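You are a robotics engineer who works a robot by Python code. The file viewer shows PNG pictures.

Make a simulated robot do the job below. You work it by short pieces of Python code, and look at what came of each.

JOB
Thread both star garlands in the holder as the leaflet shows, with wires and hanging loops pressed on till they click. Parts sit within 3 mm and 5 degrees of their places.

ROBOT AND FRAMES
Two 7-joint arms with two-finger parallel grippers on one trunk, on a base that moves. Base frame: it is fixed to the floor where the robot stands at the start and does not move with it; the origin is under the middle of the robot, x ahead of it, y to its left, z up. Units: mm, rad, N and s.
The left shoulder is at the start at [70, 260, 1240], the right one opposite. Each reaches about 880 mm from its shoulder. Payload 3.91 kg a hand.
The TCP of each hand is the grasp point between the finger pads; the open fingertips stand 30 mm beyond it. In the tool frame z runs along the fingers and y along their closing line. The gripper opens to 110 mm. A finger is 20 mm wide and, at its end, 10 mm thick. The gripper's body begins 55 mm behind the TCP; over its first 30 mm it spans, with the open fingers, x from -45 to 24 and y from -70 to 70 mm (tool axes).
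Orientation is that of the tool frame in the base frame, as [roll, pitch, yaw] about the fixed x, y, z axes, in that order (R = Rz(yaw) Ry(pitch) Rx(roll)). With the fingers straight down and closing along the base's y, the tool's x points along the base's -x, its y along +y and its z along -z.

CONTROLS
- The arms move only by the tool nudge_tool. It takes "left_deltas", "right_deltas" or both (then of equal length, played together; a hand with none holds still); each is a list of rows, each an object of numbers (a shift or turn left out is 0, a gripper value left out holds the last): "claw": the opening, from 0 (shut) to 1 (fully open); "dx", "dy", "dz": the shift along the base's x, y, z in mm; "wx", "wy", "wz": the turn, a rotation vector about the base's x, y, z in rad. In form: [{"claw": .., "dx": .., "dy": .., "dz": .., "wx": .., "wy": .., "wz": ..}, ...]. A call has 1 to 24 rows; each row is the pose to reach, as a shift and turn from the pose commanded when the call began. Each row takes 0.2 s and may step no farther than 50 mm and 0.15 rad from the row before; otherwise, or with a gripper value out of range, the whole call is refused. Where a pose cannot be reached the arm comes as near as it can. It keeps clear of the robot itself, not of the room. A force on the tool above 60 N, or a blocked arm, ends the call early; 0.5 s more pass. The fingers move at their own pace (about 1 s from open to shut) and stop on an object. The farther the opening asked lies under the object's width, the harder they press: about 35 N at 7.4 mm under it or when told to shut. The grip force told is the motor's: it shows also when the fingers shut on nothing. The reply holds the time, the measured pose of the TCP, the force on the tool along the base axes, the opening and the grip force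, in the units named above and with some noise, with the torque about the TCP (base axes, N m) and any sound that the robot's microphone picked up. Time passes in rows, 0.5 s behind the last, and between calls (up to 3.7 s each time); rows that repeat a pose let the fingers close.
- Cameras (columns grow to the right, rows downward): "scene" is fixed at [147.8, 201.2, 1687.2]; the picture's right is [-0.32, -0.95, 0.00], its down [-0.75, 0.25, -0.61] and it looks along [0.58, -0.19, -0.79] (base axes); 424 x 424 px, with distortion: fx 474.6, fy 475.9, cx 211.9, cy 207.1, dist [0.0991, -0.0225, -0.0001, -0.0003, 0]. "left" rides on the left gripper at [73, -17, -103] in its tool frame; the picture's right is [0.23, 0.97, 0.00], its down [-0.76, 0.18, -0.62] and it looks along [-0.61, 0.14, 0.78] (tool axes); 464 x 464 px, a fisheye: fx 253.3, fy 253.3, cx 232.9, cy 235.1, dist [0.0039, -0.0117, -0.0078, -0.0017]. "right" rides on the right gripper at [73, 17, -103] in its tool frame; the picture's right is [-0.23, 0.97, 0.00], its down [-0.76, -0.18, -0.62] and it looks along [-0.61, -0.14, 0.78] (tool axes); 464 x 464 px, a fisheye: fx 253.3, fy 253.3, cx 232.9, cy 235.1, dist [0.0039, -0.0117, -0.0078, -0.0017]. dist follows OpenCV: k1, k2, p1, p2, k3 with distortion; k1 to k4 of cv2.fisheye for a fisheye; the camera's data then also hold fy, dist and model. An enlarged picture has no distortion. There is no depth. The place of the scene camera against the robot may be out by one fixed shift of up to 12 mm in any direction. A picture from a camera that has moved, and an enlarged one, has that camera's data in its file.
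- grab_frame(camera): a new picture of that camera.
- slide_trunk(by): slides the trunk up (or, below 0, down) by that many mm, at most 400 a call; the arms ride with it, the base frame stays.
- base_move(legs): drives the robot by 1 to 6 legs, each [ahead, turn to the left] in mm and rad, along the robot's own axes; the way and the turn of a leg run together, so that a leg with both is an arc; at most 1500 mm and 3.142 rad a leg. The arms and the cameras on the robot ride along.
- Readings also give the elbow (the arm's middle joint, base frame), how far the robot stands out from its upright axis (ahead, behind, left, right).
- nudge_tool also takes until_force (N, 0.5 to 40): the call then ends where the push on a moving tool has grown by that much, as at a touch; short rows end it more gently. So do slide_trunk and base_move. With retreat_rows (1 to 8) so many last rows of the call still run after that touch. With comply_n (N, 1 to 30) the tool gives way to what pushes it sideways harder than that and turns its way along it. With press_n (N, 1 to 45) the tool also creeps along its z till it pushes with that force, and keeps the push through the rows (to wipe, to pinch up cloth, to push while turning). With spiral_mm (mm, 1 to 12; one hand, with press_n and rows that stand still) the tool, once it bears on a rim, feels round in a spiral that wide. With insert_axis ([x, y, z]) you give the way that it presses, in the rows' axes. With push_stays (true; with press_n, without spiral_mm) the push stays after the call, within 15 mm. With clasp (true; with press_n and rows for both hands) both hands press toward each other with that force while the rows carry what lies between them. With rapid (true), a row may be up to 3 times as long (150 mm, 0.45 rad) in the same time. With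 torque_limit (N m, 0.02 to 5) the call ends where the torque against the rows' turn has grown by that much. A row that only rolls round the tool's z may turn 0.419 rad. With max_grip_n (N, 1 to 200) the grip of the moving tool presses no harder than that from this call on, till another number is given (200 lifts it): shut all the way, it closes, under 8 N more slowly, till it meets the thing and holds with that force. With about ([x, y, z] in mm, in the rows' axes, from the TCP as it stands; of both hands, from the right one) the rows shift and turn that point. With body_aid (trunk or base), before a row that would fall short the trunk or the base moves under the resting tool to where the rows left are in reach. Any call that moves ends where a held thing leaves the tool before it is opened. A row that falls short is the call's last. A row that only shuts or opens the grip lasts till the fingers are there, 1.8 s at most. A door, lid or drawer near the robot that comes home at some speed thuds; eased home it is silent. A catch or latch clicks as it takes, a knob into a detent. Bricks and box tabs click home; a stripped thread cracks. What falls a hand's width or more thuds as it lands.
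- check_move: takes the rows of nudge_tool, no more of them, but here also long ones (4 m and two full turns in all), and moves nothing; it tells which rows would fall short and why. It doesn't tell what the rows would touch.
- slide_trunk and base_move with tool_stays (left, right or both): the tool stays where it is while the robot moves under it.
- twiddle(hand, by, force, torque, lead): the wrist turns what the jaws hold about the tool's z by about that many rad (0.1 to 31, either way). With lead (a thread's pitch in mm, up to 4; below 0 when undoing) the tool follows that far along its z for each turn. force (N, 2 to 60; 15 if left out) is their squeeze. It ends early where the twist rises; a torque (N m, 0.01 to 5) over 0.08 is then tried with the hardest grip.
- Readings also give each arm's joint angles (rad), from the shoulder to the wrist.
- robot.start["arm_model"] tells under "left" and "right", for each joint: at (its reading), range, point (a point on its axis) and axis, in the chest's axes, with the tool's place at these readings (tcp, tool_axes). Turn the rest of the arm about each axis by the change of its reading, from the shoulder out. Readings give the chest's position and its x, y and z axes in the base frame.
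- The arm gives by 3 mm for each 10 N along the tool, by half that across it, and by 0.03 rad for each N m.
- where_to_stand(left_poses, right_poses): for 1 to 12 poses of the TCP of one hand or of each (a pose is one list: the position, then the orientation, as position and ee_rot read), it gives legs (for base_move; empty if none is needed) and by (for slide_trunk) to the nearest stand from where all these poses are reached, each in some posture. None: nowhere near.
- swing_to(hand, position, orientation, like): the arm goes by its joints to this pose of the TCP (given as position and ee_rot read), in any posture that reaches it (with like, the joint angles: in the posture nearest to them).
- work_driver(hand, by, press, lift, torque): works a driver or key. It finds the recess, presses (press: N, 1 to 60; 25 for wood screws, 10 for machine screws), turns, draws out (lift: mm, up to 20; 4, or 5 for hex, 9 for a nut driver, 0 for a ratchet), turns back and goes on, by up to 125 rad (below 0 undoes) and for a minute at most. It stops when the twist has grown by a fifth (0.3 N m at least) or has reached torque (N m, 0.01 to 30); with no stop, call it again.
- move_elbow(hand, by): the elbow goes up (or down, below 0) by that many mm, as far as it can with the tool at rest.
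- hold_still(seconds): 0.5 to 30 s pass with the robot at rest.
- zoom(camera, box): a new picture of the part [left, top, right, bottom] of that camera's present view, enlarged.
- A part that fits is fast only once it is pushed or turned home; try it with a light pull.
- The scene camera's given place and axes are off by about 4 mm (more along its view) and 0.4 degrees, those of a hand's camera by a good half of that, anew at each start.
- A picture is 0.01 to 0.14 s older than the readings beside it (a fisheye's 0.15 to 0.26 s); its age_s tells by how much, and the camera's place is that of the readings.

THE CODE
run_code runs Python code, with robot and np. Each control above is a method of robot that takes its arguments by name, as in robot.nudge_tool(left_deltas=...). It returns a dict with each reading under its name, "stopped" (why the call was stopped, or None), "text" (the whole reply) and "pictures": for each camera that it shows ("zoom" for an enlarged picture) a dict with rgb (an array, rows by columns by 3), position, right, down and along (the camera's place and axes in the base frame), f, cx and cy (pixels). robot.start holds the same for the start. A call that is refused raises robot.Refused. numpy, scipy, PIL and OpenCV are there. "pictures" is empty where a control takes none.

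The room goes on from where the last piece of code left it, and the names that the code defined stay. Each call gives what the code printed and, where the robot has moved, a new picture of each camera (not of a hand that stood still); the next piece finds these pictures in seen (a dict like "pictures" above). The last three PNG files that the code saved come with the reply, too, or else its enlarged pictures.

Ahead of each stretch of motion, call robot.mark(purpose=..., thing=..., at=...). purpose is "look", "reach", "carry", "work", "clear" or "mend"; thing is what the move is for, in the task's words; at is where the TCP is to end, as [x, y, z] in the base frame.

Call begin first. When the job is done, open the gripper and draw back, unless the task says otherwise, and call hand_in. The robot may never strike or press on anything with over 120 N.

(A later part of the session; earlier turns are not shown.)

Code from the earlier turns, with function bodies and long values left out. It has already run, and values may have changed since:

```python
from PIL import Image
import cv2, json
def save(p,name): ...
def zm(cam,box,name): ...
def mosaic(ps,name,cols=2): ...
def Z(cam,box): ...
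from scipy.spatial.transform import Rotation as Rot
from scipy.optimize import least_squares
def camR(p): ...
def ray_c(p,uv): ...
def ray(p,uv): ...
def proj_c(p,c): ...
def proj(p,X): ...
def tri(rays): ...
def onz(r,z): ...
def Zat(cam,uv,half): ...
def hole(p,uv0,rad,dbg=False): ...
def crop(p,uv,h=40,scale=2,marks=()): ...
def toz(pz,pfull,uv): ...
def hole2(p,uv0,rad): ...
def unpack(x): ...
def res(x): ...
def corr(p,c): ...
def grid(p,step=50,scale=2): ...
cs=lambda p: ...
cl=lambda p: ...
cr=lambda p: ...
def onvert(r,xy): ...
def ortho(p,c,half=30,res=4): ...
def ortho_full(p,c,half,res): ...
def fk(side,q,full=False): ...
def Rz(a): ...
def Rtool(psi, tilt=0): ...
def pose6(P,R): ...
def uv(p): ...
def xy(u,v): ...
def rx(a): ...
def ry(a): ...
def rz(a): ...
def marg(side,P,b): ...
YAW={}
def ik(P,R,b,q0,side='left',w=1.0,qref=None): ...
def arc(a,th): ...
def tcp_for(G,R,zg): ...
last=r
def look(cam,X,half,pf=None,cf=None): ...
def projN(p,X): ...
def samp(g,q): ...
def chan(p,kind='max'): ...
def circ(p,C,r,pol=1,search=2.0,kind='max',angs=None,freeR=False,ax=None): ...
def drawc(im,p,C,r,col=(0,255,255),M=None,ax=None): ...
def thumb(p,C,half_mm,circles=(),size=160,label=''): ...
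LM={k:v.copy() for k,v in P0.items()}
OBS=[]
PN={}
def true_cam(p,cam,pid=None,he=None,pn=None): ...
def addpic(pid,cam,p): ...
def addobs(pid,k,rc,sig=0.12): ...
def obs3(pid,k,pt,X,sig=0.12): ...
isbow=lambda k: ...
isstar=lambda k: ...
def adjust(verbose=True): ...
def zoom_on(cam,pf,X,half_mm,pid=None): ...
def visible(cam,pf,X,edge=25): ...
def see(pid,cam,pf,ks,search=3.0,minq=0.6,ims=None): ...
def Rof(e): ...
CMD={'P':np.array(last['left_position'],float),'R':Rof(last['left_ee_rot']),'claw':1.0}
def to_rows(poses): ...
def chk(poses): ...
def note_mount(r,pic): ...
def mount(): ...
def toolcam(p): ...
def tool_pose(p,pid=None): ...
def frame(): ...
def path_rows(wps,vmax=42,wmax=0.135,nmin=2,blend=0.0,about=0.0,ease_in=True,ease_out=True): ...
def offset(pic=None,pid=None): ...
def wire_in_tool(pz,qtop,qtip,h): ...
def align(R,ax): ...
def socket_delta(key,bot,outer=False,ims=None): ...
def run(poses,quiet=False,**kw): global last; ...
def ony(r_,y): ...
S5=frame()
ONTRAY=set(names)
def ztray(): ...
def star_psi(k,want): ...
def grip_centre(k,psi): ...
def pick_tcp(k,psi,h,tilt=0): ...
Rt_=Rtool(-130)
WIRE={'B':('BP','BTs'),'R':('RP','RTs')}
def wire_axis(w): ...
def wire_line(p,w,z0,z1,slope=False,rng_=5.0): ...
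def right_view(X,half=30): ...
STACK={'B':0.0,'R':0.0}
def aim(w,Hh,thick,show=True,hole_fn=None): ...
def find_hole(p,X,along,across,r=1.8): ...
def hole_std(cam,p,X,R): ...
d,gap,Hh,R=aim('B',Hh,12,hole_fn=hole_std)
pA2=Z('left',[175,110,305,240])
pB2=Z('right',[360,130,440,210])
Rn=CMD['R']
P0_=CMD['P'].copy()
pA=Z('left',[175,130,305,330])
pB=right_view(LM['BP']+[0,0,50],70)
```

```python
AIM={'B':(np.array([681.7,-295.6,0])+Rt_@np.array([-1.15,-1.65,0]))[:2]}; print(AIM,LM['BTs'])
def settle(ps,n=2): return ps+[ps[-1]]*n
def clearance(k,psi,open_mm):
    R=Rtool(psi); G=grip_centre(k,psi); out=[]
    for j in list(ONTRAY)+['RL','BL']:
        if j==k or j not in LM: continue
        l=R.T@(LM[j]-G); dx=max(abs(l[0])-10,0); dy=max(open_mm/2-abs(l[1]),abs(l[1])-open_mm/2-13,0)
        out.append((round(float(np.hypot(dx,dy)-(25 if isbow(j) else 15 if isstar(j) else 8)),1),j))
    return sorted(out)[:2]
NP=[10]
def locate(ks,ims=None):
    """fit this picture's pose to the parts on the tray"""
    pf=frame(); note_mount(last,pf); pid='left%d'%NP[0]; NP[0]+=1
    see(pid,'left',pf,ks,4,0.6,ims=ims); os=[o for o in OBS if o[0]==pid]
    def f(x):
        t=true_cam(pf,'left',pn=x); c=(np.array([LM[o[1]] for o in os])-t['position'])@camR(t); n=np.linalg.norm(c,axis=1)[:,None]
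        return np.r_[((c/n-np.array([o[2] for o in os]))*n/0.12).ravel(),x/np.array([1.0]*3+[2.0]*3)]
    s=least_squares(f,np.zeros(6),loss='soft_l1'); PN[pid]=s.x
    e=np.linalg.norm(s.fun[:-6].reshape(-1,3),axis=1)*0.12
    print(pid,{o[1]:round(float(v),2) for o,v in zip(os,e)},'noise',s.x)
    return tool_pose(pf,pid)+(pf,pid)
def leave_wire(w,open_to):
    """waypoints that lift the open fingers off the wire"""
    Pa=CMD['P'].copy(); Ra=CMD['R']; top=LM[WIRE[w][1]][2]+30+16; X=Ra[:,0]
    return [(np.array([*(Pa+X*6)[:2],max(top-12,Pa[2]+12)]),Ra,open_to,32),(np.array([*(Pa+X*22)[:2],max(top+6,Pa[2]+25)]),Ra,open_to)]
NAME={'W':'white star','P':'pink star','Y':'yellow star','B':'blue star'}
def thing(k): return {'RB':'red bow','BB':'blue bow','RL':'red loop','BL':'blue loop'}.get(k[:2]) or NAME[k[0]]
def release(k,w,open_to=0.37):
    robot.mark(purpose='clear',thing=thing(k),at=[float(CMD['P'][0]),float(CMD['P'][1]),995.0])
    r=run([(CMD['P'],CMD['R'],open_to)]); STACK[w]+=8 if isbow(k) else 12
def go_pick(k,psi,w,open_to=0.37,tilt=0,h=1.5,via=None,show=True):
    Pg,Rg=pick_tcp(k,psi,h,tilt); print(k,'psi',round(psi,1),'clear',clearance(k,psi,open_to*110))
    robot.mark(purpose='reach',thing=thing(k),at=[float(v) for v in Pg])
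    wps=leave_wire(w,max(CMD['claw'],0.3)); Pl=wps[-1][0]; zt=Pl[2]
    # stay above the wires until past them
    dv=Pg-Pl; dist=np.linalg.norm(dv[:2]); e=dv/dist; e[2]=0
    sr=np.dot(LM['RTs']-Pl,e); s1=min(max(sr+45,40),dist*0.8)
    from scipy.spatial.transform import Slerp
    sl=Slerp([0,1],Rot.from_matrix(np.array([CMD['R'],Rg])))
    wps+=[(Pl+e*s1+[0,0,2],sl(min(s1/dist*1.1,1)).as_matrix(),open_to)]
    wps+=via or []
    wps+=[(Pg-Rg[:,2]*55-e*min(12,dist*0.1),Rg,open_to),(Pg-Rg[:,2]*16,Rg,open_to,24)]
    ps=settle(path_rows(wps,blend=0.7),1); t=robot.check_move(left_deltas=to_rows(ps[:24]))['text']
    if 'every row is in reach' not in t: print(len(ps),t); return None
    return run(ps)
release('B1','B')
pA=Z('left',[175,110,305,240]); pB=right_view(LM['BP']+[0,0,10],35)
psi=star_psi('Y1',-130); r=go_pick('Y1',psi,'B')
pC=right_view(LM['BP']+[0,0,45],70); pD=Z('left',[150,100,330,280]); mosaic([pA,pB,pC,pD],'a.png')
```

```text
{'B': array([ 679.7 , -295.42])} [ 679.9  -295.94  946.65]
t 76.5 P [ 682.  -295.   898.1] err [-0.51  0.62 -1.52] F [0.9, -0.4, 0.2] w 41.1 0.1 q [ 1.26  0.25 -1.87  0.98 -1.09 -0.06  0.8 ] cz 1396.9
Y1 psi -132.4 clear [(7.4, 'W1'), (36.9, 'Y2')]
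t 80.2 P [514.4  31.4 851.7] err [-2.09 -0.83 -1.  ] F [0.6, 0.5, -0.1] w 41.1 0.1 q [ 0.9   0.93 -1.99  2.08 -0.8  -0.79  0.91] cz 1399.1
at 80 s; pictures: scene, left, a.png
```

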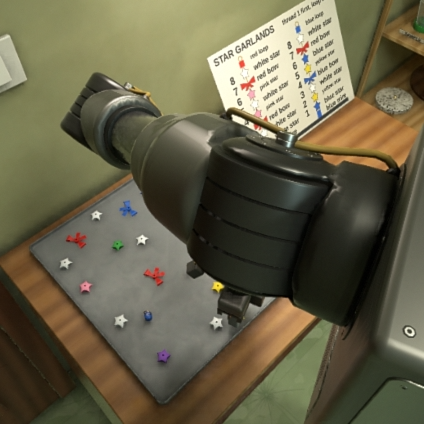

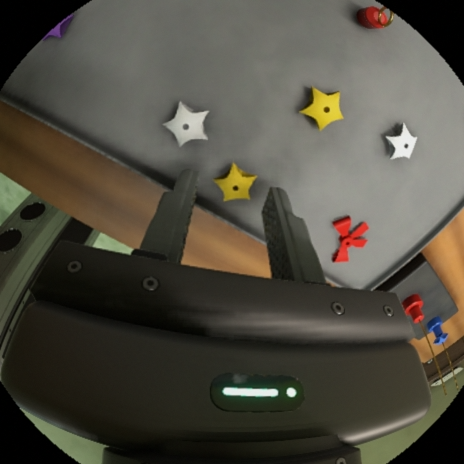

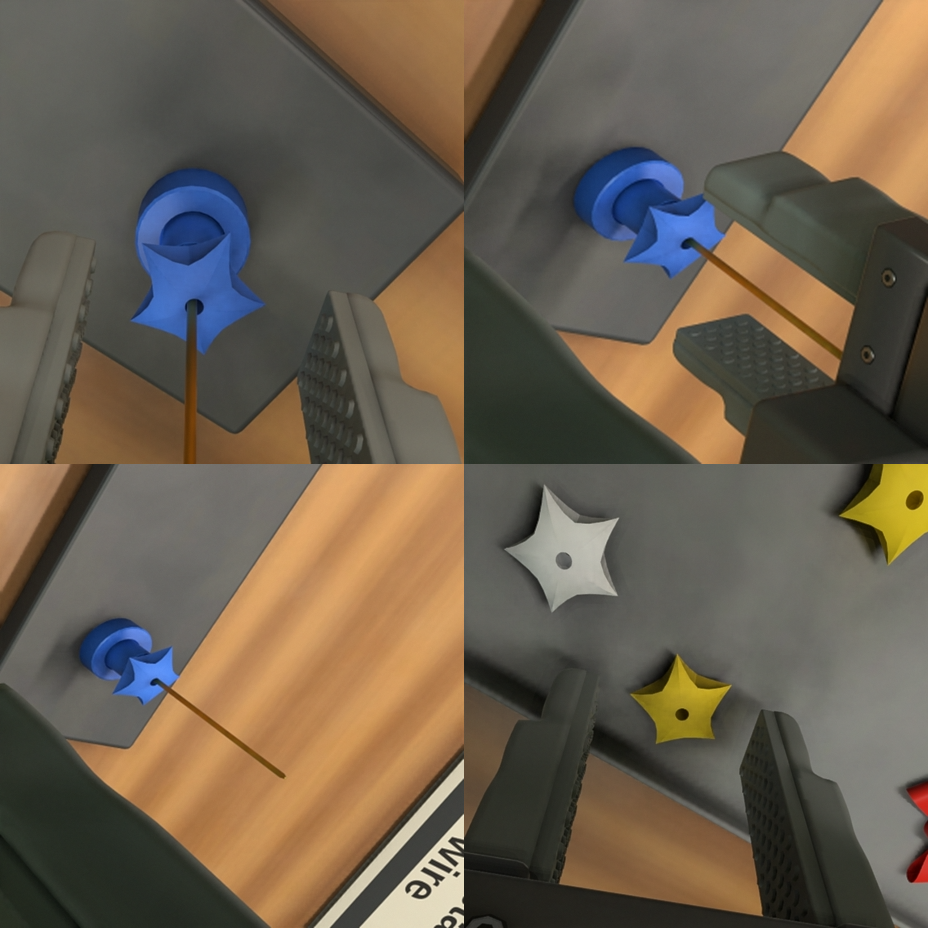

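```python
ims=[]; P,R,pf,pid=locate(sorted(ONTRAY),ims)
Pg,Rg=pick_tcp('Y1',psi,1.5); print(Pg-P)
p=zoom_on('left',pf,LM['Y1'],55,pid); c=LM['Y1'].copy(); c[2]=ztray()+2
im=ortho(p,c,50,8)
def draw_fingers(im,c,res,Pg,Rg,op):
    n=im.shape[0]
    for s in (-1,1):
        pts=[Pg+Rg@np.array([x,s*y,30]) for x,y in ((-10,op/2),(10,op/2),(10,op/2+10),(-10,op/2+10))]
        cv2.polylines(im,[np.array([[n/2-(q[1]-c[1])*res,n/2-(q[0]-c[0])*res] for q in pts]).astype(np.int32)],True,(0,255,255),1)
draw_fingers(im,c,8,Pg,Rg,35); Image.fromarray(im).save('a.png')
```

```text
left10 {'RB1': 0.02, 'W1': 0.1, 'W2': 0.01, 'Y1': 0.02, 'Y2': 0.09} noise [ 2.18 -0.02  0.95 -0.11 -0.78 -0.88]
[  0.99   0.17 -15.86]
at 80 s; pictures: a.png
```

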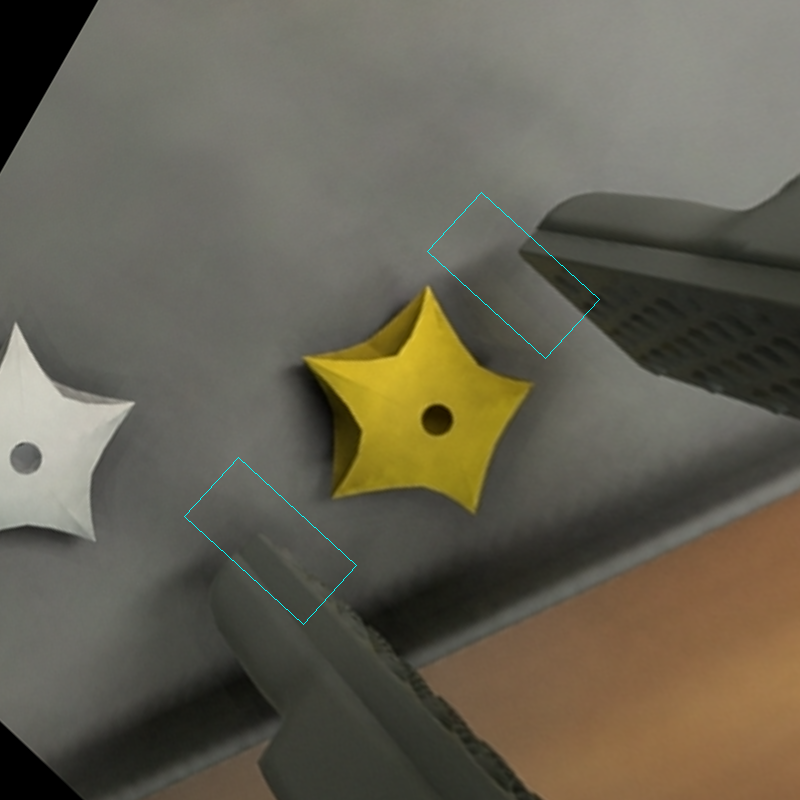

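```python
def descend(k,psi,P,R,claw,h=1.5,tilt=0):
    Pg,Rg=pick_tcp(k,psi,h,tilt); dW=Rot.from_matrix(Rg@R.T).as_rotvec(); Rn=Rot.from_rotvec(dW).as_matrix()@CMD['R']; Pn=CMD['P']+(Pg-P); z=-Rg[:,2]
    D=np.dot(CMD['P']-Pn,z)
    ps=[(Pn+z*D*a+(CMD['P']-Pn-z*D)*b,Rn,claw) for a,b in ((0.88,0.4),(0.62,0),(0.34,0),(0.12,0),(0.01,0),(0,0))]
    return run(ps,until_force=4)
def grip(k,psi,tilt=0,h=1.5,force=8,show=True):
    P,R,pf,pid=locate(sorted(ONTRAY)); Pg,Rg=pick_tcp(k,psi,h,tilt); left=R.T@(Pg-P); Hh=R.T@(LM[k]-P); print('left over (tool)',left,'hole',Hh)
    if abs(left[0])>1.1 or abs(left[1])>2.5 or left[2]>1.5: print('CHECK'); return None,None
    return close(k,Hh,R,force)
def close(k,Hh,R,force=8):
    w=robot.mark(purpose='carry',thing=thing(k),at=[float(v) for v in LM[WIRE[CUR][1]]+[0,0,35]])
    r=run([(CMD['P'],CMD['R'],0.0)],max_grip_n=force); ONTRAY.discard(k)
    pz=Z('left',[180,150,290,260] if not isbow(k) else [165,135,305,275]); tc=toolcam(pz)
    C,sc=find_hole(tc,Hh,4,4); C,_,q=circ(tc,C,1.8,1,0.5); im=pz['rgb'].copy(); drawc(im,tc,C,1.8); Image.fromarray(im).save('grip.png'); print('in hand',C,round(q,2))
    return C,R.T@np.array([0,0,1.])
CUR='B'
r=descend('Y1',psi,P,R,0.30)
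if not r['stopped']: Hh,axh=grip('Y1',psi)
```

```text
t 82.1 P [516.3  31.4 836.8] err [-1.17 -1.   -0.04] F [0.6, -0.6, 0.2] w 32.9 0.2 q [ 0.87  0.92 -1.98  2.02 -0.75 -0.76  0.85] cz 1399.1
left11 {'W1': 0.03, 'W2': 0.04, 'Y1': 0.05, 'Y2': 0.08} noise [-0.34 -0.53 -0.27 -0.19  0.28  0.93]
left over (tool) [-0.23 -0.73 -0.81] hole [-0.17  0.69 18.69]
t 83.1 P [516.3  31.7 836.9] err [-1.17 -0.7   0.06] F [0.2, 0.1, 0.2] w 25.5 6.7 q [ 0.87  0.92 -1.98  2.02 -0.75 -0.76  0.85] cz 1399.1
in hand [-0.84  0.99 18.69] 0.99
at 83 s; pictures: scene, left, grip.png
```

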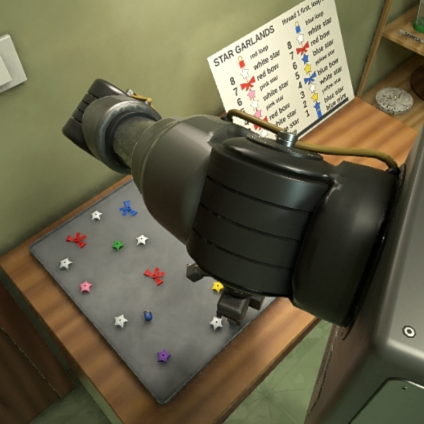

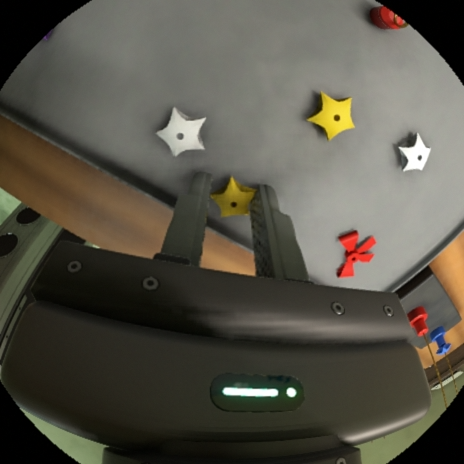

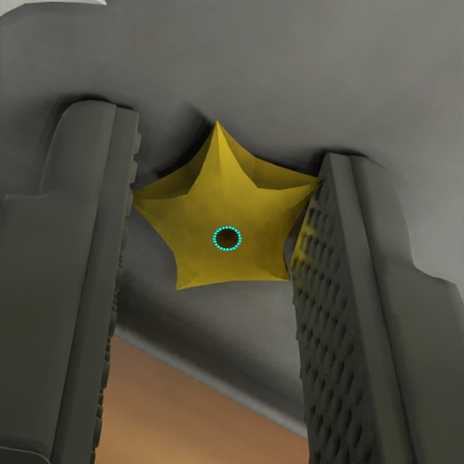

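```python
from scipy.spatial.transform import Slerp
PSIW={'B':-130,'R':-130}
def align(R,ax):
    a=R@ax; w=np.cross(a,[0,0,1]); n=np.linalg.norm(w)
    return R if n<1e-9 else Rot.from_rotvec(w/n*np.arcsin(n)).as_matrix()@R
def carry(w,Hh,axh,thick,gap=6.0,first=None,psiw=None):
    Rt=align(Rtool(PSIW[w] if psiw is None else psiw),axh); tip=LM[WIRE[w][1]]
    Pt=np.array([*AIM[w],tip[2]+gap+thick])-Rt@Hh; Pa=CMD['P'].copy(); Ra=CMD['R']
    zc=Pt[2]+19; dv=Pt-Pa; dist=np.linalg.norm(dv[:2]); e=dv/dist; e[2]=0
    sl=Slerp([0,1],Rot.from_matrix(np.array([Ra,Rt])))
    wps=[(Pa-Ra[:,2]*20,Ra,0,16)]; 
    if first: wps+=first
    s1=min(np.dot(LM['RTs']-Pa,e)-55,dist-55); s1=max(s1,30)
    Pm=Pa+e*s1; Pm[2]=zc
    if not first:
        Pq=Pa+e*s1*0.25; Pq[2]=Pa[2]+0.52*(zc-Pa[2]); wps+=[(Pq,sl(0.2*s1/dist).as_matrix(),0)]
    wps+=[(Pm,sl(min(1,s1/dist*1.1)).as_matrix(),0),(np.array([*(Pt-e*3)[:2],zc]),Rt,0),(Pt+[0,0,9],Rt,0,16),(Pt,Rt,0,8)]
    ps=settle(path_rows(wps,blend=0.6),2); t=robot.check_move(left_deltas=to_rows(ps[:24]))['text']
    if 'every row is in reach' not in t: print(len(ps),t); return None
    if len(ps)>24:
        n=len(ps)-24; run(ps[:n+2],quiet=True); return run(ps[n+2:])
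    return run(ps)
r=carry('B',Hh,axh,12)
d,gap,Hh,R=aim('B',Hh,12,hole_fn=hole_std)
```

```text
t 86.8 P [ 678.4 -294.4  983.8] err [-1.11 -0.31  0.46] F [1.1, -0.3, -0.5] w 25.5 7.0 q [ 1.44  0.32 -1.9   1.25 -1.17 -0.    0.99] cz 1398.5
aim [ 0.38 -0.43] gap 5.9 Hh [-0.88  1.   18.69] ['left wire 0.74 off -1.0 slope -0.004 hole 0.72', 'right wire 0.88 off 0.4 slope 0.000 hole 1.00']
at 87 s; pictures: scene, left, aim.png
```

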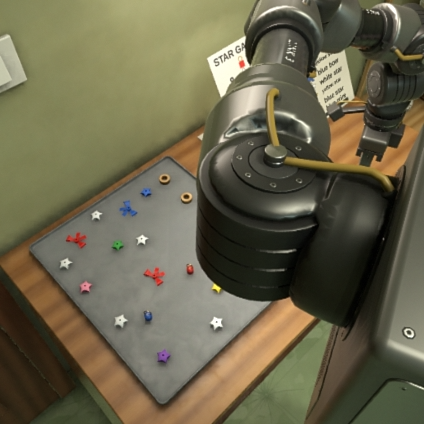

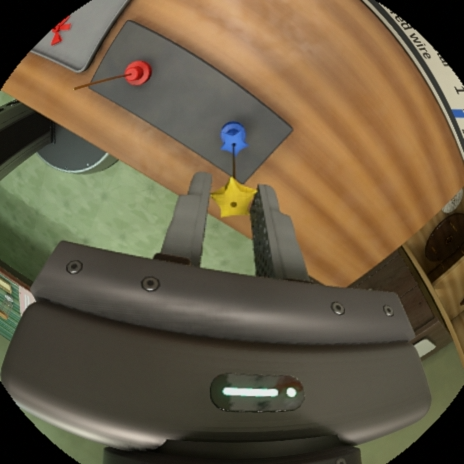

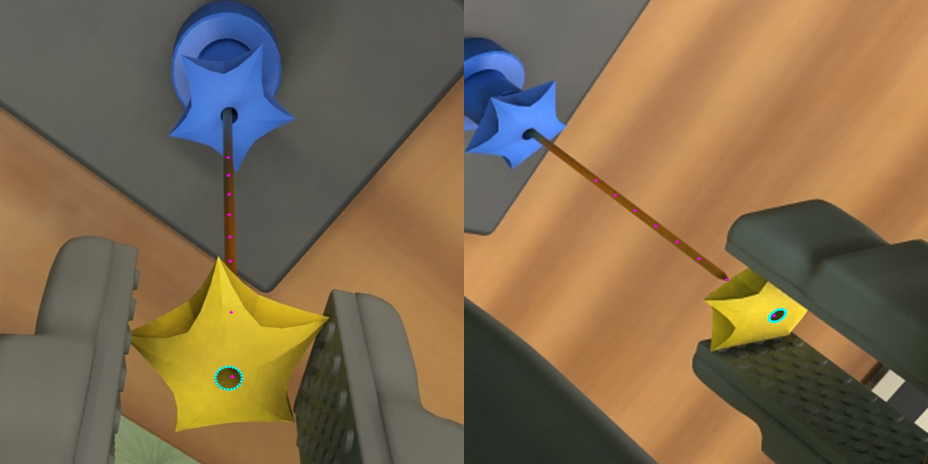

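```python
DRIFT={'B':np.array([-0.1,-1.0]),'R':np.array([0.0,-0.5])}
def thread(k,w,d,gap,Hh,thick):
    a,b,ax=wire_axis(w); AIM[w]=0.5*AIM[w]+0.5*((CMD['P']+CMD['R']@Hh)[:2]+d)
    D=min(gap+thick+Hh[2]+48, gap+(b[2]-a[2])-STACK[w]-2.5)
    P0_=CMD['P']+[d[0],d[1],0]; Rn=CMD['R']
    robot.mark(purpose='work',thing=thing(k),at=[float(v) for v in P0_-[0,0,D]])
    zs=[1.2]; 
    while zs[-1]<gap+2.5: zs.append(zs[-1]+2.0)
    for st in (3,4): 
        if zs[-1]+st<D-4: zs.append(zs[-1]+st)
    n=max(int(np.ceil((D-1.5-zs[-1])/7.5)),1); zs+=list(np.linspace(zs[-1],D-1.5,n+1)[1:])+[D,D]
    r=run([(P0_+[*(DRIFT[w]*max(z-gap,0)/75),-z],Rn,0) for z in zs],until_force=2.6)
    pA=Z('left',[165,130,305,300]); pB=right_view(a+[0,0,50],65); mosaic([pA,pB],'down.png')
    return r
r=thread('Y1','B',d,gap,Hh,12)
```

```text
t 91.5 P [ 679.5 -297.3  898. ] err [-0.29 -1.74 -0.69] F [-0.9, 0.1, -0.4] w 25.5 7.2 q [ 1.29  0.24 -1.96  1.01 -1.04 -0.01  0.86] cz 1398.5
at 92 s; pictures: scene, left, down.png
```

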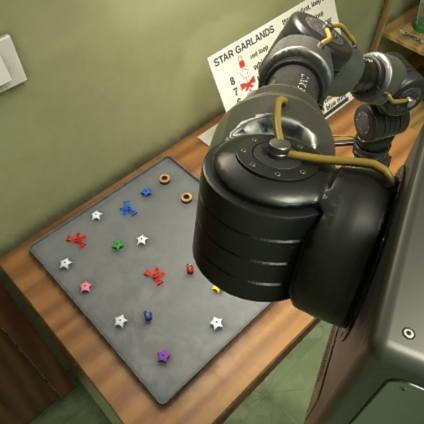

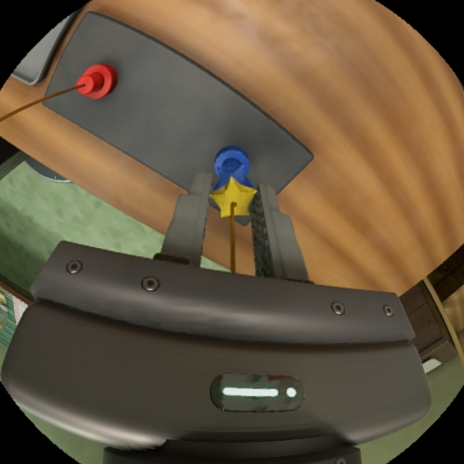

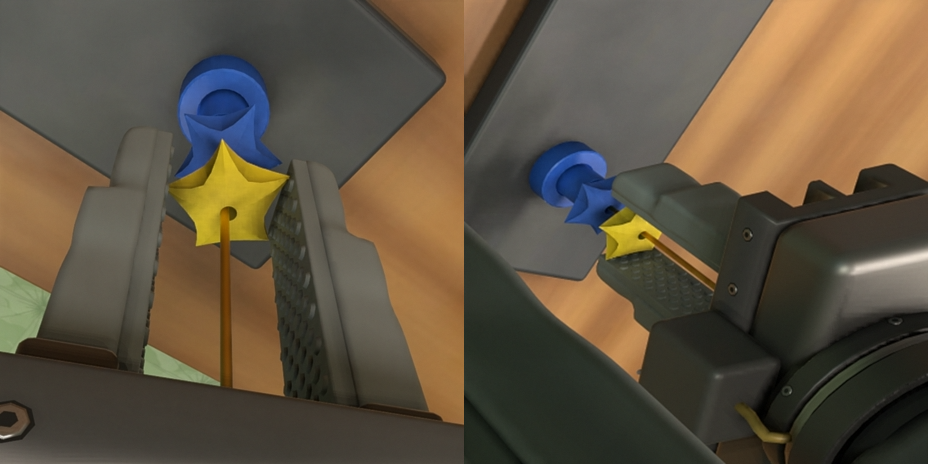

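```python
release('Y1','B')
k='W1'; psi=star_psi(k,-130); r=go_pick(k,psi,'B')
pC=right_view(LM['BP']+[0,0,45],70); Image.fromarray(pC['rgb']).save('a.png')
P,R,pf,pid=locate(sorted(ONTRAY)); r=descend(k,psi,P,R,0.33,h=2.0)
if not r['stopped']: Hh,axh=grip(k,psi)
```

```text
t 92.1 P [ 679.7 -297.5  897.7] err [-0.09 -1.94 -0.99] F [-1.1, -0.3, 1.0] w 40.5 0.1 q [ 1.29  0.24 -1.96  1.01 -1.04 -0.01  0.86] cz 1398.5
W1 psi -124.0 clear [(30.4, 'Y2'), (72.6, 'V')]
t 96.0 P [509.9  80.5 852.9] err [-1.96  0.43  0.2 ] F [-0.2, -0.4, 0.4] w 40.5 0.1 q [ 0.85  1.05 -2.05  2.12 -0.61 -0.81  0.87] cz 1398.5
left12 {'V': 0.05, 'W1': 0.11, 'W2': 0.01, 'Y2': 0.06} noise [ 0.42 -0.03 -0.07  0.55 -0.14  0.86]
t 98.2 P [510.8  78.7 837.6] err [-1.42 -0.77  0.66] F [0.3, -0.1, 0.7] w 40.5 0.1 q [ 0.83  1.03 -2.05  2.06 -0.58 -0.78  0.84] cz 1398.5
left13 {'V': 0.02, 'W2': 0.09, 'Y2': 0.09} noise [ 1.36 -0.11 -1.27 -0.26 -0.65  1.56]
left over (tool) [ 0.76 -1.48 -0.38] hole [ 0.82 -0.   19.08]
t 99.7 P [511.2  79.7 836.1] err [-1.02  0.23 -0.84] F [0.3, 0.2, -0.8] w 25.8 8.5 q [ 0.83  1.03 -2.05  2.06 -0.58 -0.78  0.83] cz 1398.5
in hand [ 0.47  0.14 19.08] 0.22
at 100 s; pictures: scene, left, a.png, grip.png
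```

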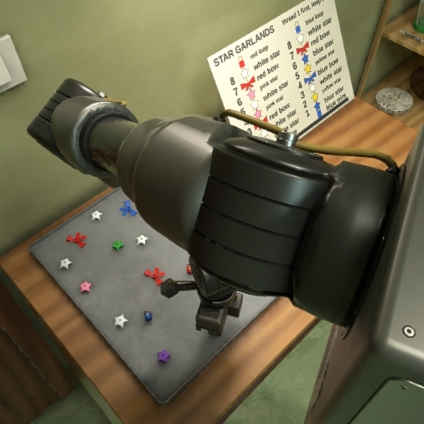

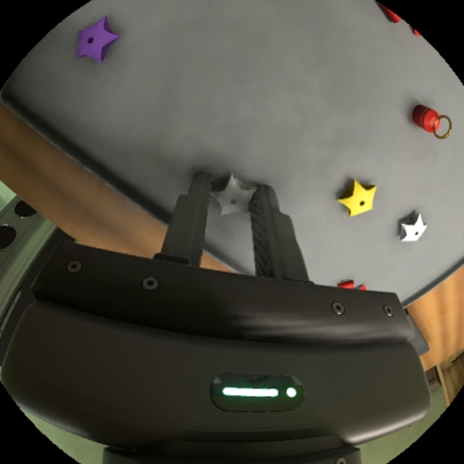

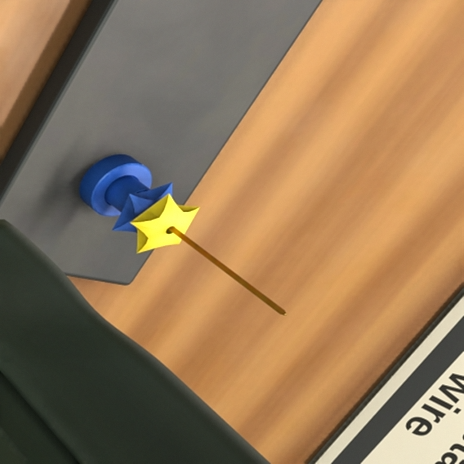

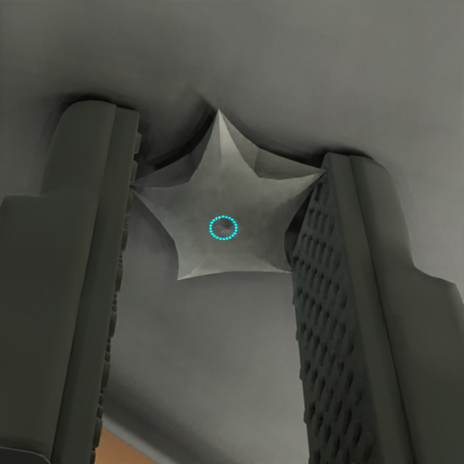

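```python
Hh=np.array([0.55,1.0,19.08])
r=carry('B',Hh,axh,12)
d,gap,Hh,R=aim('B',Hh,12,hole_fn=hole_std)
```

```text
t 103.7 P [ 677.2 -296.6  981.7] err [-1.63 -1.18 -2.03] F [-0.3, 0.6, -0.6] w 25.8 7.9 q [ 1.44  0.31 -1.91  1.23 -1.18 -0.    0.99] cz 1399.7
aim [ 0.5  -0.66] gap 6.0 Hh [ 0.6   0.63 19.08] ['left wire 0.70 off -1.3 slope 0.000 hole 0.85', 'right wire 0.89 off 0.1 slope 0.000 hole 1.00']
at 104 s; pictures: scene, left, aim.png
```

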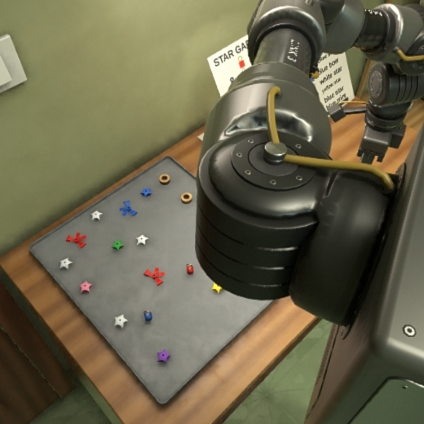

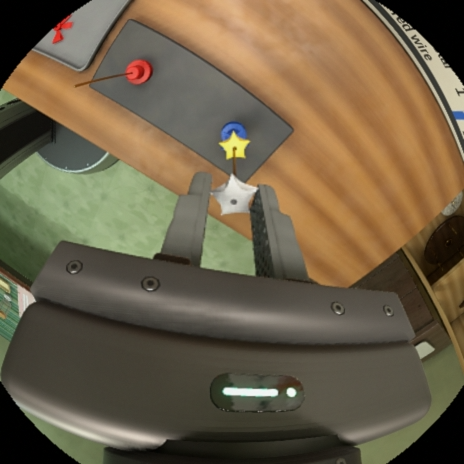

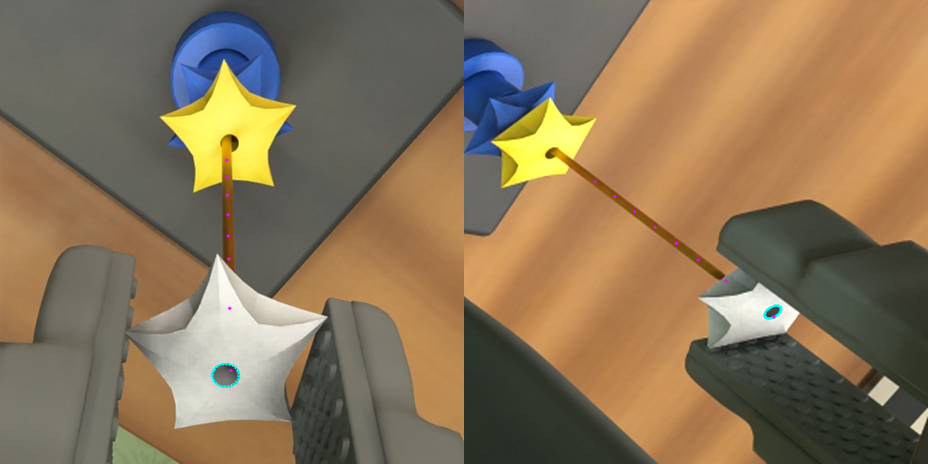

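```python
r=thread('W1','B',d,gap,Hh,12)
# wall and switch: scene picture of earlier, with the table's back edge
pw2=Z('scene',[0,20,110,130]); Image.fromarray(grid(pw2)).save('a.png')
t=true_cam(S5,'left','left5'); im=ortho_full(t,[900,80,803],160,2.5); Image.fromarray(im).save('b.png')
```

```text
t 108.1 P [ 678.4 -298.2  904.4] err [-0.83 -1.14 -0.04] F [-1.2, 0.8, 1.7] w 25.8 8.3 q [ 1.29  0.23 -1.95  1.01 -1.06 -0.    0.87] cz 1399.7
at 108 s; pictures: scene, left, down.png, a.png, b.png
```

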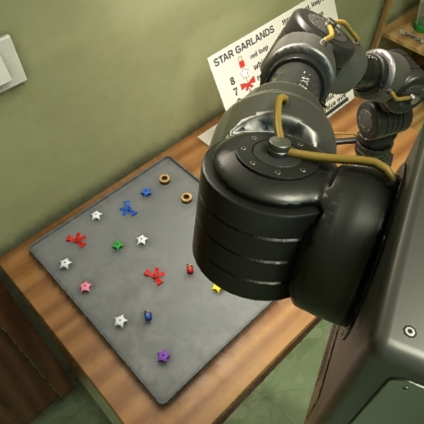

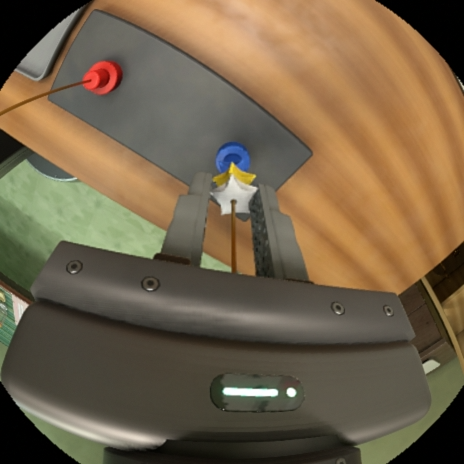

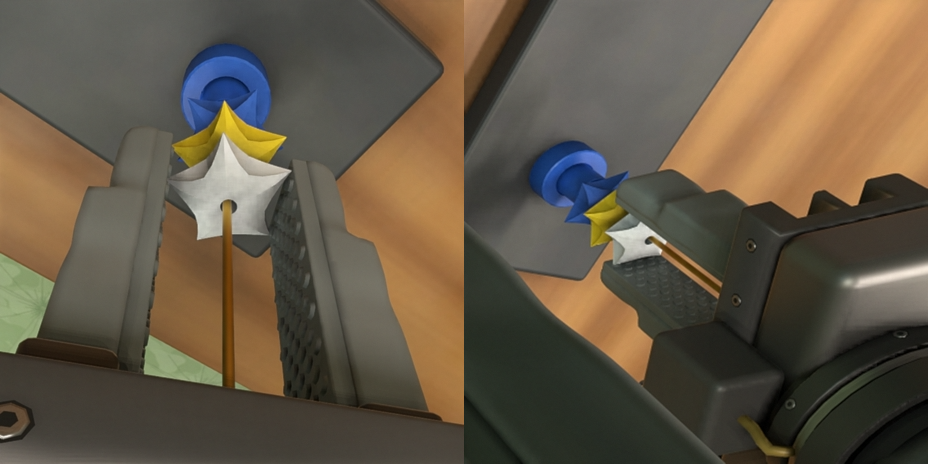

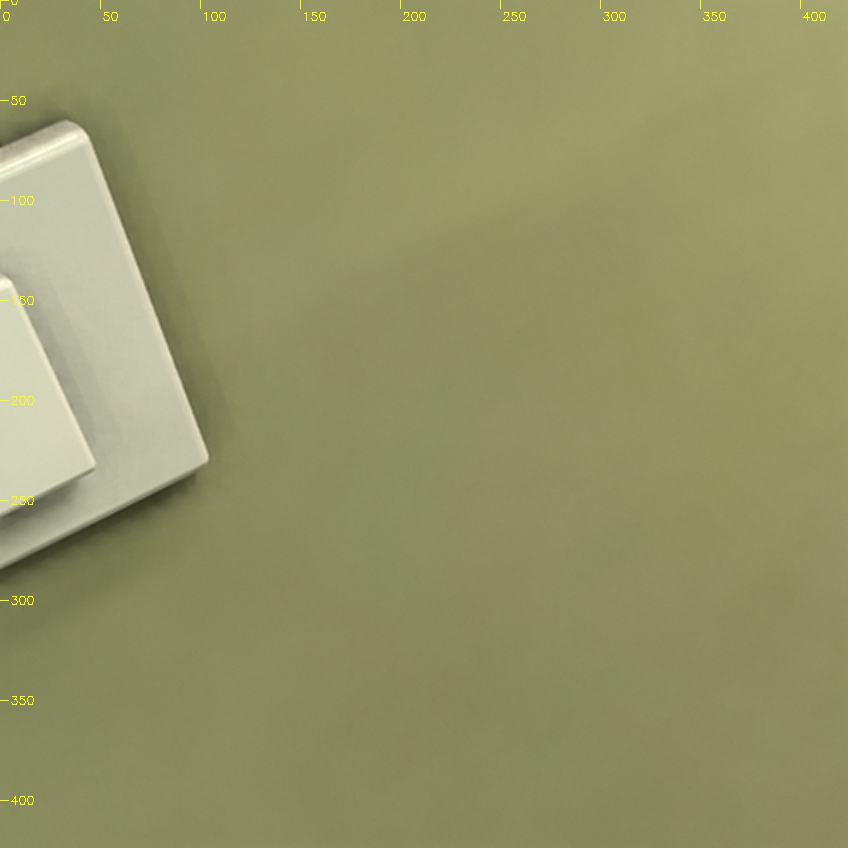

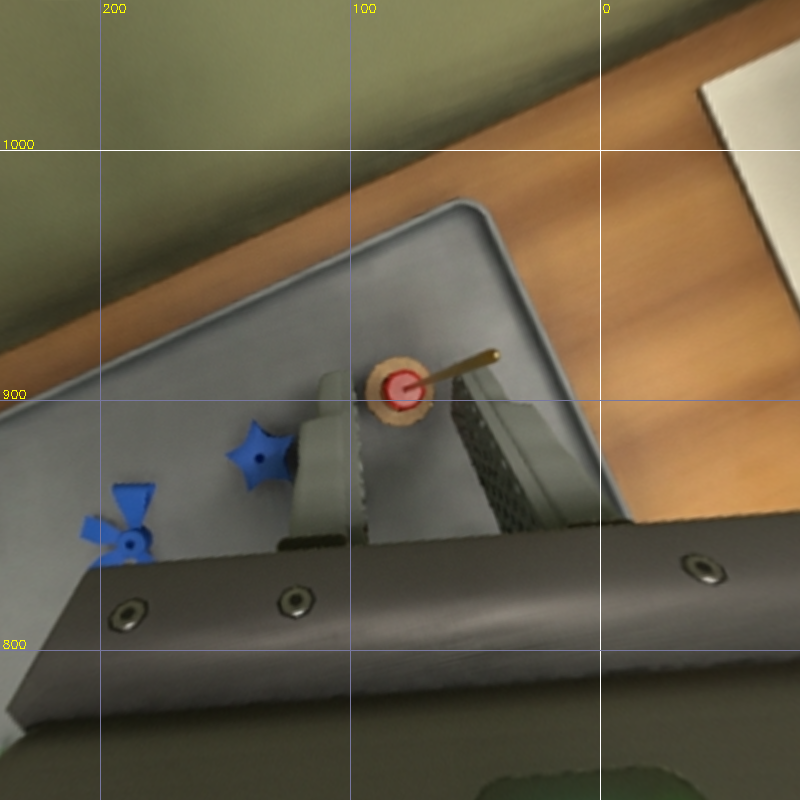

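```python
release('W1','B')
k='BB'; psi=YAW[k]-90; r=go_pick(k,psi,'B',open_to=0.56)
pC=right_view(LM['BP']+[0,0,45],70); 
P,R,pf,pid=locate(sorted(ONTRAY)); Pg,Rg=pick_tcp(k,psi,1.6); print(Pg-P,'elbow',uv(np.array(last['left_elbow'])))
p=zoom_on('left',pf,LM[k],55,pid); c=LM[k].copy(); c[2]=ztray()+4
im=ortho(p,c,46.4,5); draw_fingers(im,c,5,Pg,Rg,48); mosaic([pC,im],'a.png')
```

```text
t 108.7 P [ 678.6 -298.4  904.2] err [-0.63 -1.34 -0.24] F [0.1, -0.1, 0.0] w 40.7 0.1 q [ 1.29  0.23 -1.95  1.   -1.06 -0.    0.87] cz 1399.7
BB psi -80.1 clear [(30.3, 'B2'), (37.3, 'W4')]
t 112.9 P [845.  181.1 851.3] err [ 0.33 -1.56 -1.4 ] F [0.1, 0.4, 0.3] w 61.5 0.1 q [ 1.02  1.09 -1.93  0.99 -0.7   0.2   0.94] cz 1399.2
left14 {'BB': 0.03, 'G': 0.08, 'W4': 0.07, 'W6': 0.03} noise [ 1.34  1.71 -0.31  0.1  -0.16  0.61]
[ -1.25  -0.19 -15.  ] elbow [713.81 -80.62]
at 113 s; pictures: scene, left, a.png
```

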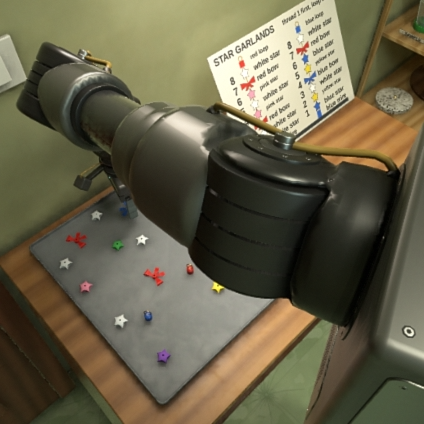

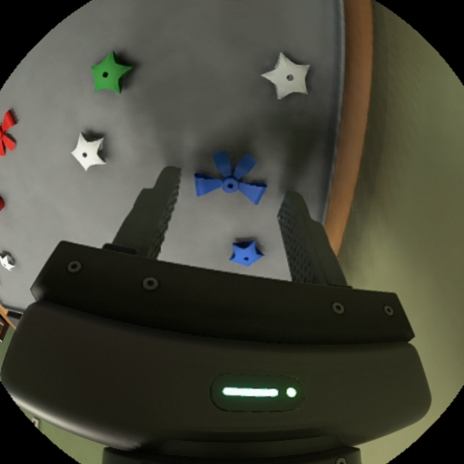

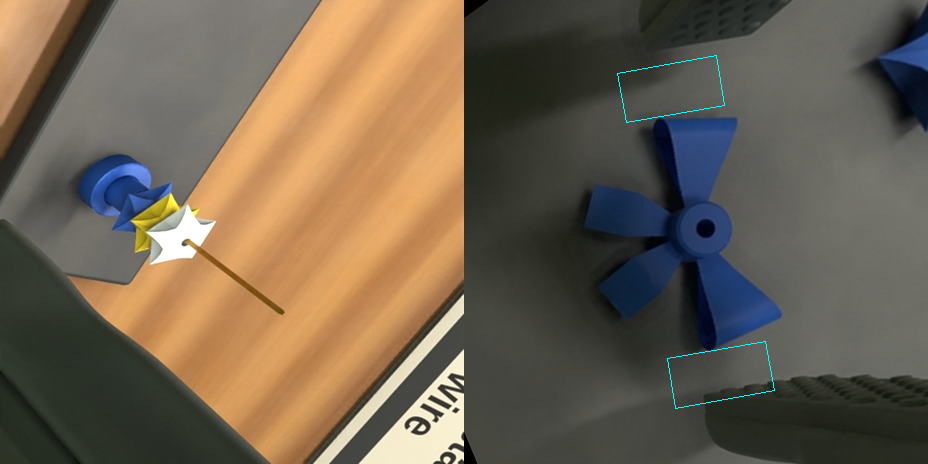

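```python
r=descend(k,psi,P,R,0.56,h=1.7)
if not r['stopped']: Hh,axh=grip(k,psi,h=1.2)
```

```text
t 114.3 P [843.7 181.6 838.6] err [ 0.27 -0.87  0.8 ] F [0.6, -0.1, 0.5] w 61.5 0.1 q [ 0.98  1.06 -1.92  0.95 -0.68  0.21  0.95] cz 1399.2
left15 {'BB': 0.02, 'G': 0.05, 'W4': 0.07, 'W6': 0.02} noise [ 1.38  1.07  0.87 -0.24  0.01  0.75]
left over (tool) [-0.96  0.26  1.88] hole [-1.    0.28 25.1 ]
CHECK
at 114 s; pictures: scene, left, 452_zoom.png, 453_zoom.png, 454_zoom.png
```

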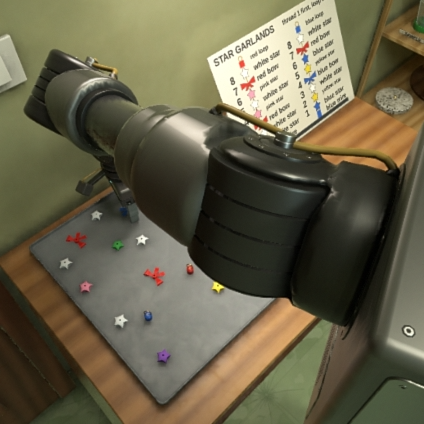

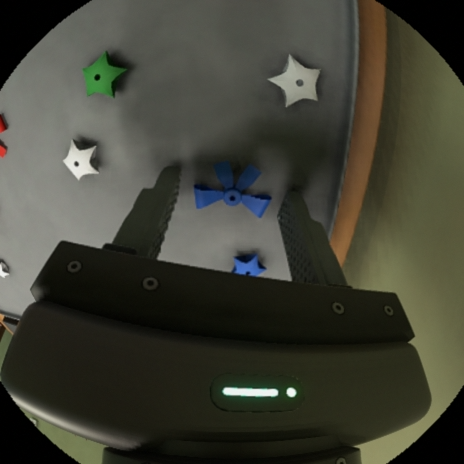

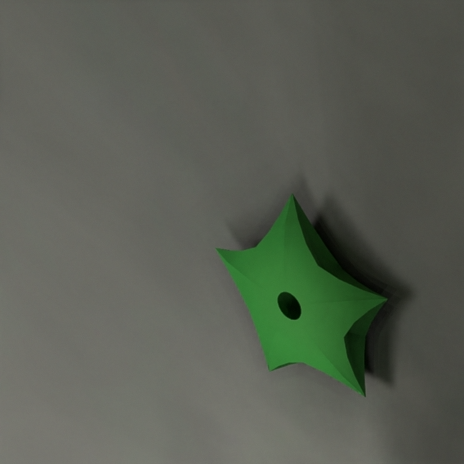

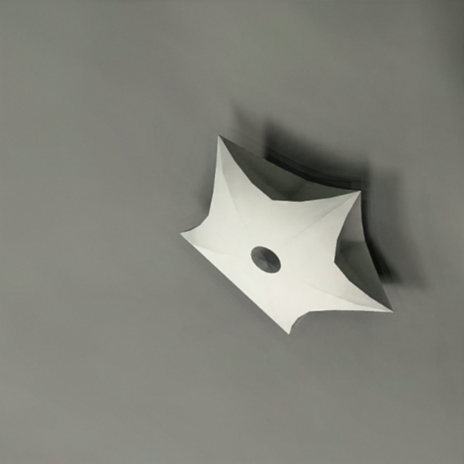

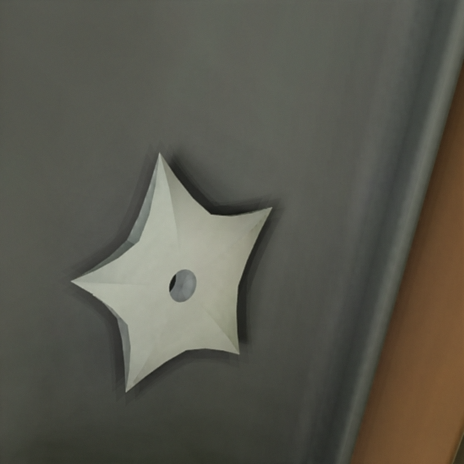

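```python
Pn=CMD['P']+[0,0,-2.1]
r=run([(Pn,CMD['R'],0.56)]*3,until_force=4)
P,R,pf,pid=locate(sorted(ONTRAY)); Hh=R.T@(LM[k]-P); print('hole',Hh,'tips above tray',(P+R[:,2]*30)[2]-ztray())
if Hh[2]<24.0: Hh,axh=close(k,Hh,R)
```

```text
t 115.2 P [841.7 181.8 835.3] err [-1.73 -0.67 -0.4 ] F [0.4, 0.1, -0.1] w 61.5 0.1 q [ 0.97  1.06 -1.92  0.94 -0.67  0.22  0.95] cz 1399.2
left16 {'BB': 0.05, 'G': 0.03, 'W4': 0.06, 'W6': 0.02} noise [0.64 2.25 0.58 0.08 0.28 0.02]
hole [-0.37  1.41 22.95] tips above tray 0.9211038305246575
t 116.8 P [842.  182.5 835. ] err [-1.43  0.03 -0.7 ] F [-0.1, -0.1, 0.4] w 46.7 8.5 q [ 0.97  1.06 -1.92  0.95 -0.67  0.21  0.95] cz 1399.2
in hand [-1.55 -0.11 22.95] 1.0
at 117 s; pictures: scene, left, grip.png
```

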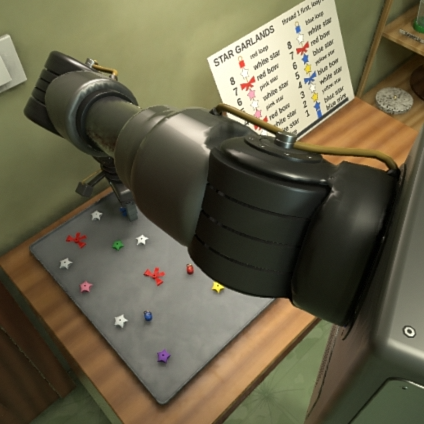

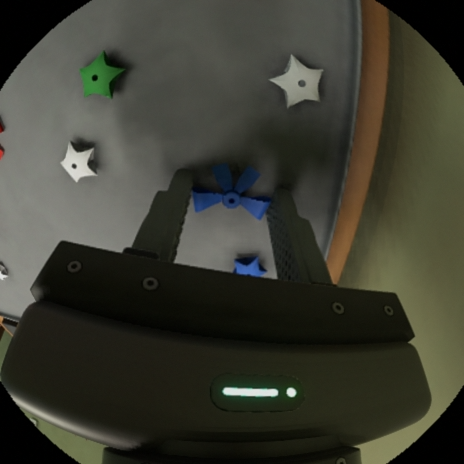

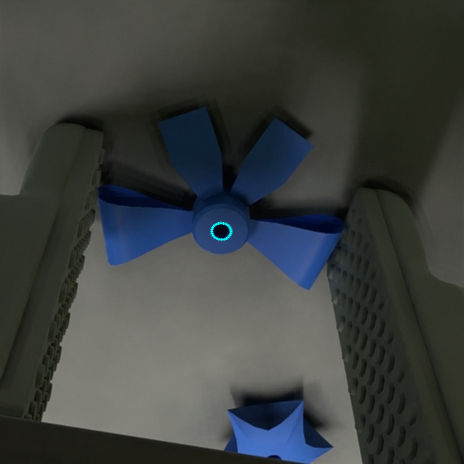

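```python
def aim(w,Hh,thick,show=True,hole_fn=hole_std,hide=(23,17)):
    pf=frame(); P,R=tool_pose(pf); X=P+R@Hh; a,b,ax=wire_axis(w); zb=X[2]-thick; zs=a[2]+STACK[w]
    ims=[]; N=[]; S=[]; info=[]; ok=True
    for cam,hd in zip(('left','right'),hide):
        z1=min(b[2]-4,zb-hd); z0=max(zs+2.0,z1-45)
        if z1-z0<3: z1=z0+3
        mid=(X+np.array([*b[:2],z0]))/2
        p=zoom_on('left',pf,mid,36) if cam=='left' else right_view(mid,42)
        line,n,sc,off,m=wire_line(p,w,z0,z1,slope=(z1-z0)>35)
        C,q=hole_fn(cam,p,X,R)
        if cam=='left': Hh=R.T@(C-P); X=C
        A_,B_=line(z0),line(b[2]); nn=np.cross(A_-p['position'],B_-p['position']); nn/=np.linalg.norm(nn)
        N.append(nn[:2]); S.append(-nn@(C-p['position'])); info.append('%s wire %.2f off %.1f slope %.3f len %d hole %.2f'%(cam,sc,off,m,z1-z0,q))
        im=p['rgb'].copy(); drawc(im,p,C,1.8)
        for z in list(np.linspace(z0,z1,6))+[b[2],X[2]]:
            u=projN(p,line(z)); cv2.circle(im,(int(round(u[0]*4)),int(round(u[1]*4))),4,(255,0,255),-1,cv2.LINE_AA,2)
        ims.append(im)
    d=np.linalg.solve(np.array(N),np.array(S))
    if show: print('aim',d,'gap %.1f'%(zb-b[2]),'Hh',Hh,info); mosaic(ims,'aim.png')
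    return d,zb-b[2],Hh,R
r=carry('B',Hh,axh,8)
d,gap,Hh,R=aim('B',Hh,8,hide=(42,14))
```

```text
t 121.1 P [ 680.  -295.4  983.2] err [-1.08 -0.65 -0.4 ] F [0.5, -0.5, 1.0] w 46.2 8.2 q [ 1.43  0.31 -1.89  1.22 -1.19 -0.    0.97] cz 1400.8
aim [ 0.42 -0.27] gap 5.0 Hh [-1.64 -0.13 22.95] ['left wire 0.50 off -1.0 slope 0.000 len 24 hole 0.71', 'right wire 0.85 off -0.7 slope 0.000 len 45 hole 1.00']
at 121 s; pictures: scene, left, aim.png
```

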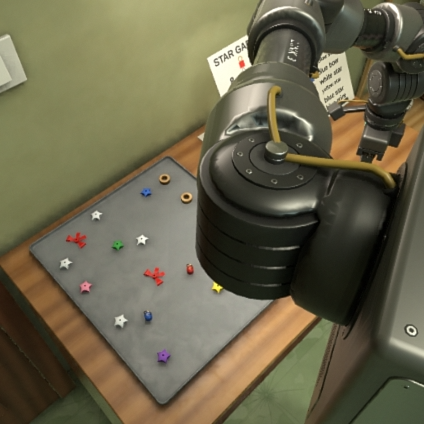

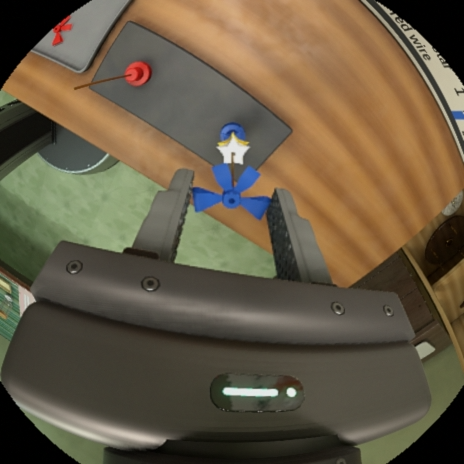

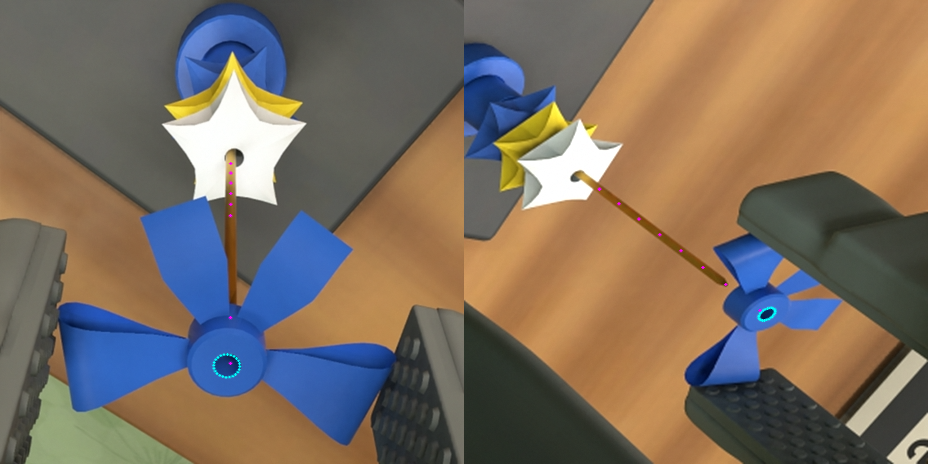

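```python
r=thread('BB','B',d,gap,Hh,8)
```

```text
t 125.1 P [ 680.5 -296.3  916.9] err [-0.92 -0.46 -0.37] F [-0.9, -0.9, 0.2] w 46.2 8.5 q [ 1.31  0.25 -1.93  1.04 -1.08 -0.01  0.87] cz 1400.8
at 125 s; pictures: scene, left, down.png
```

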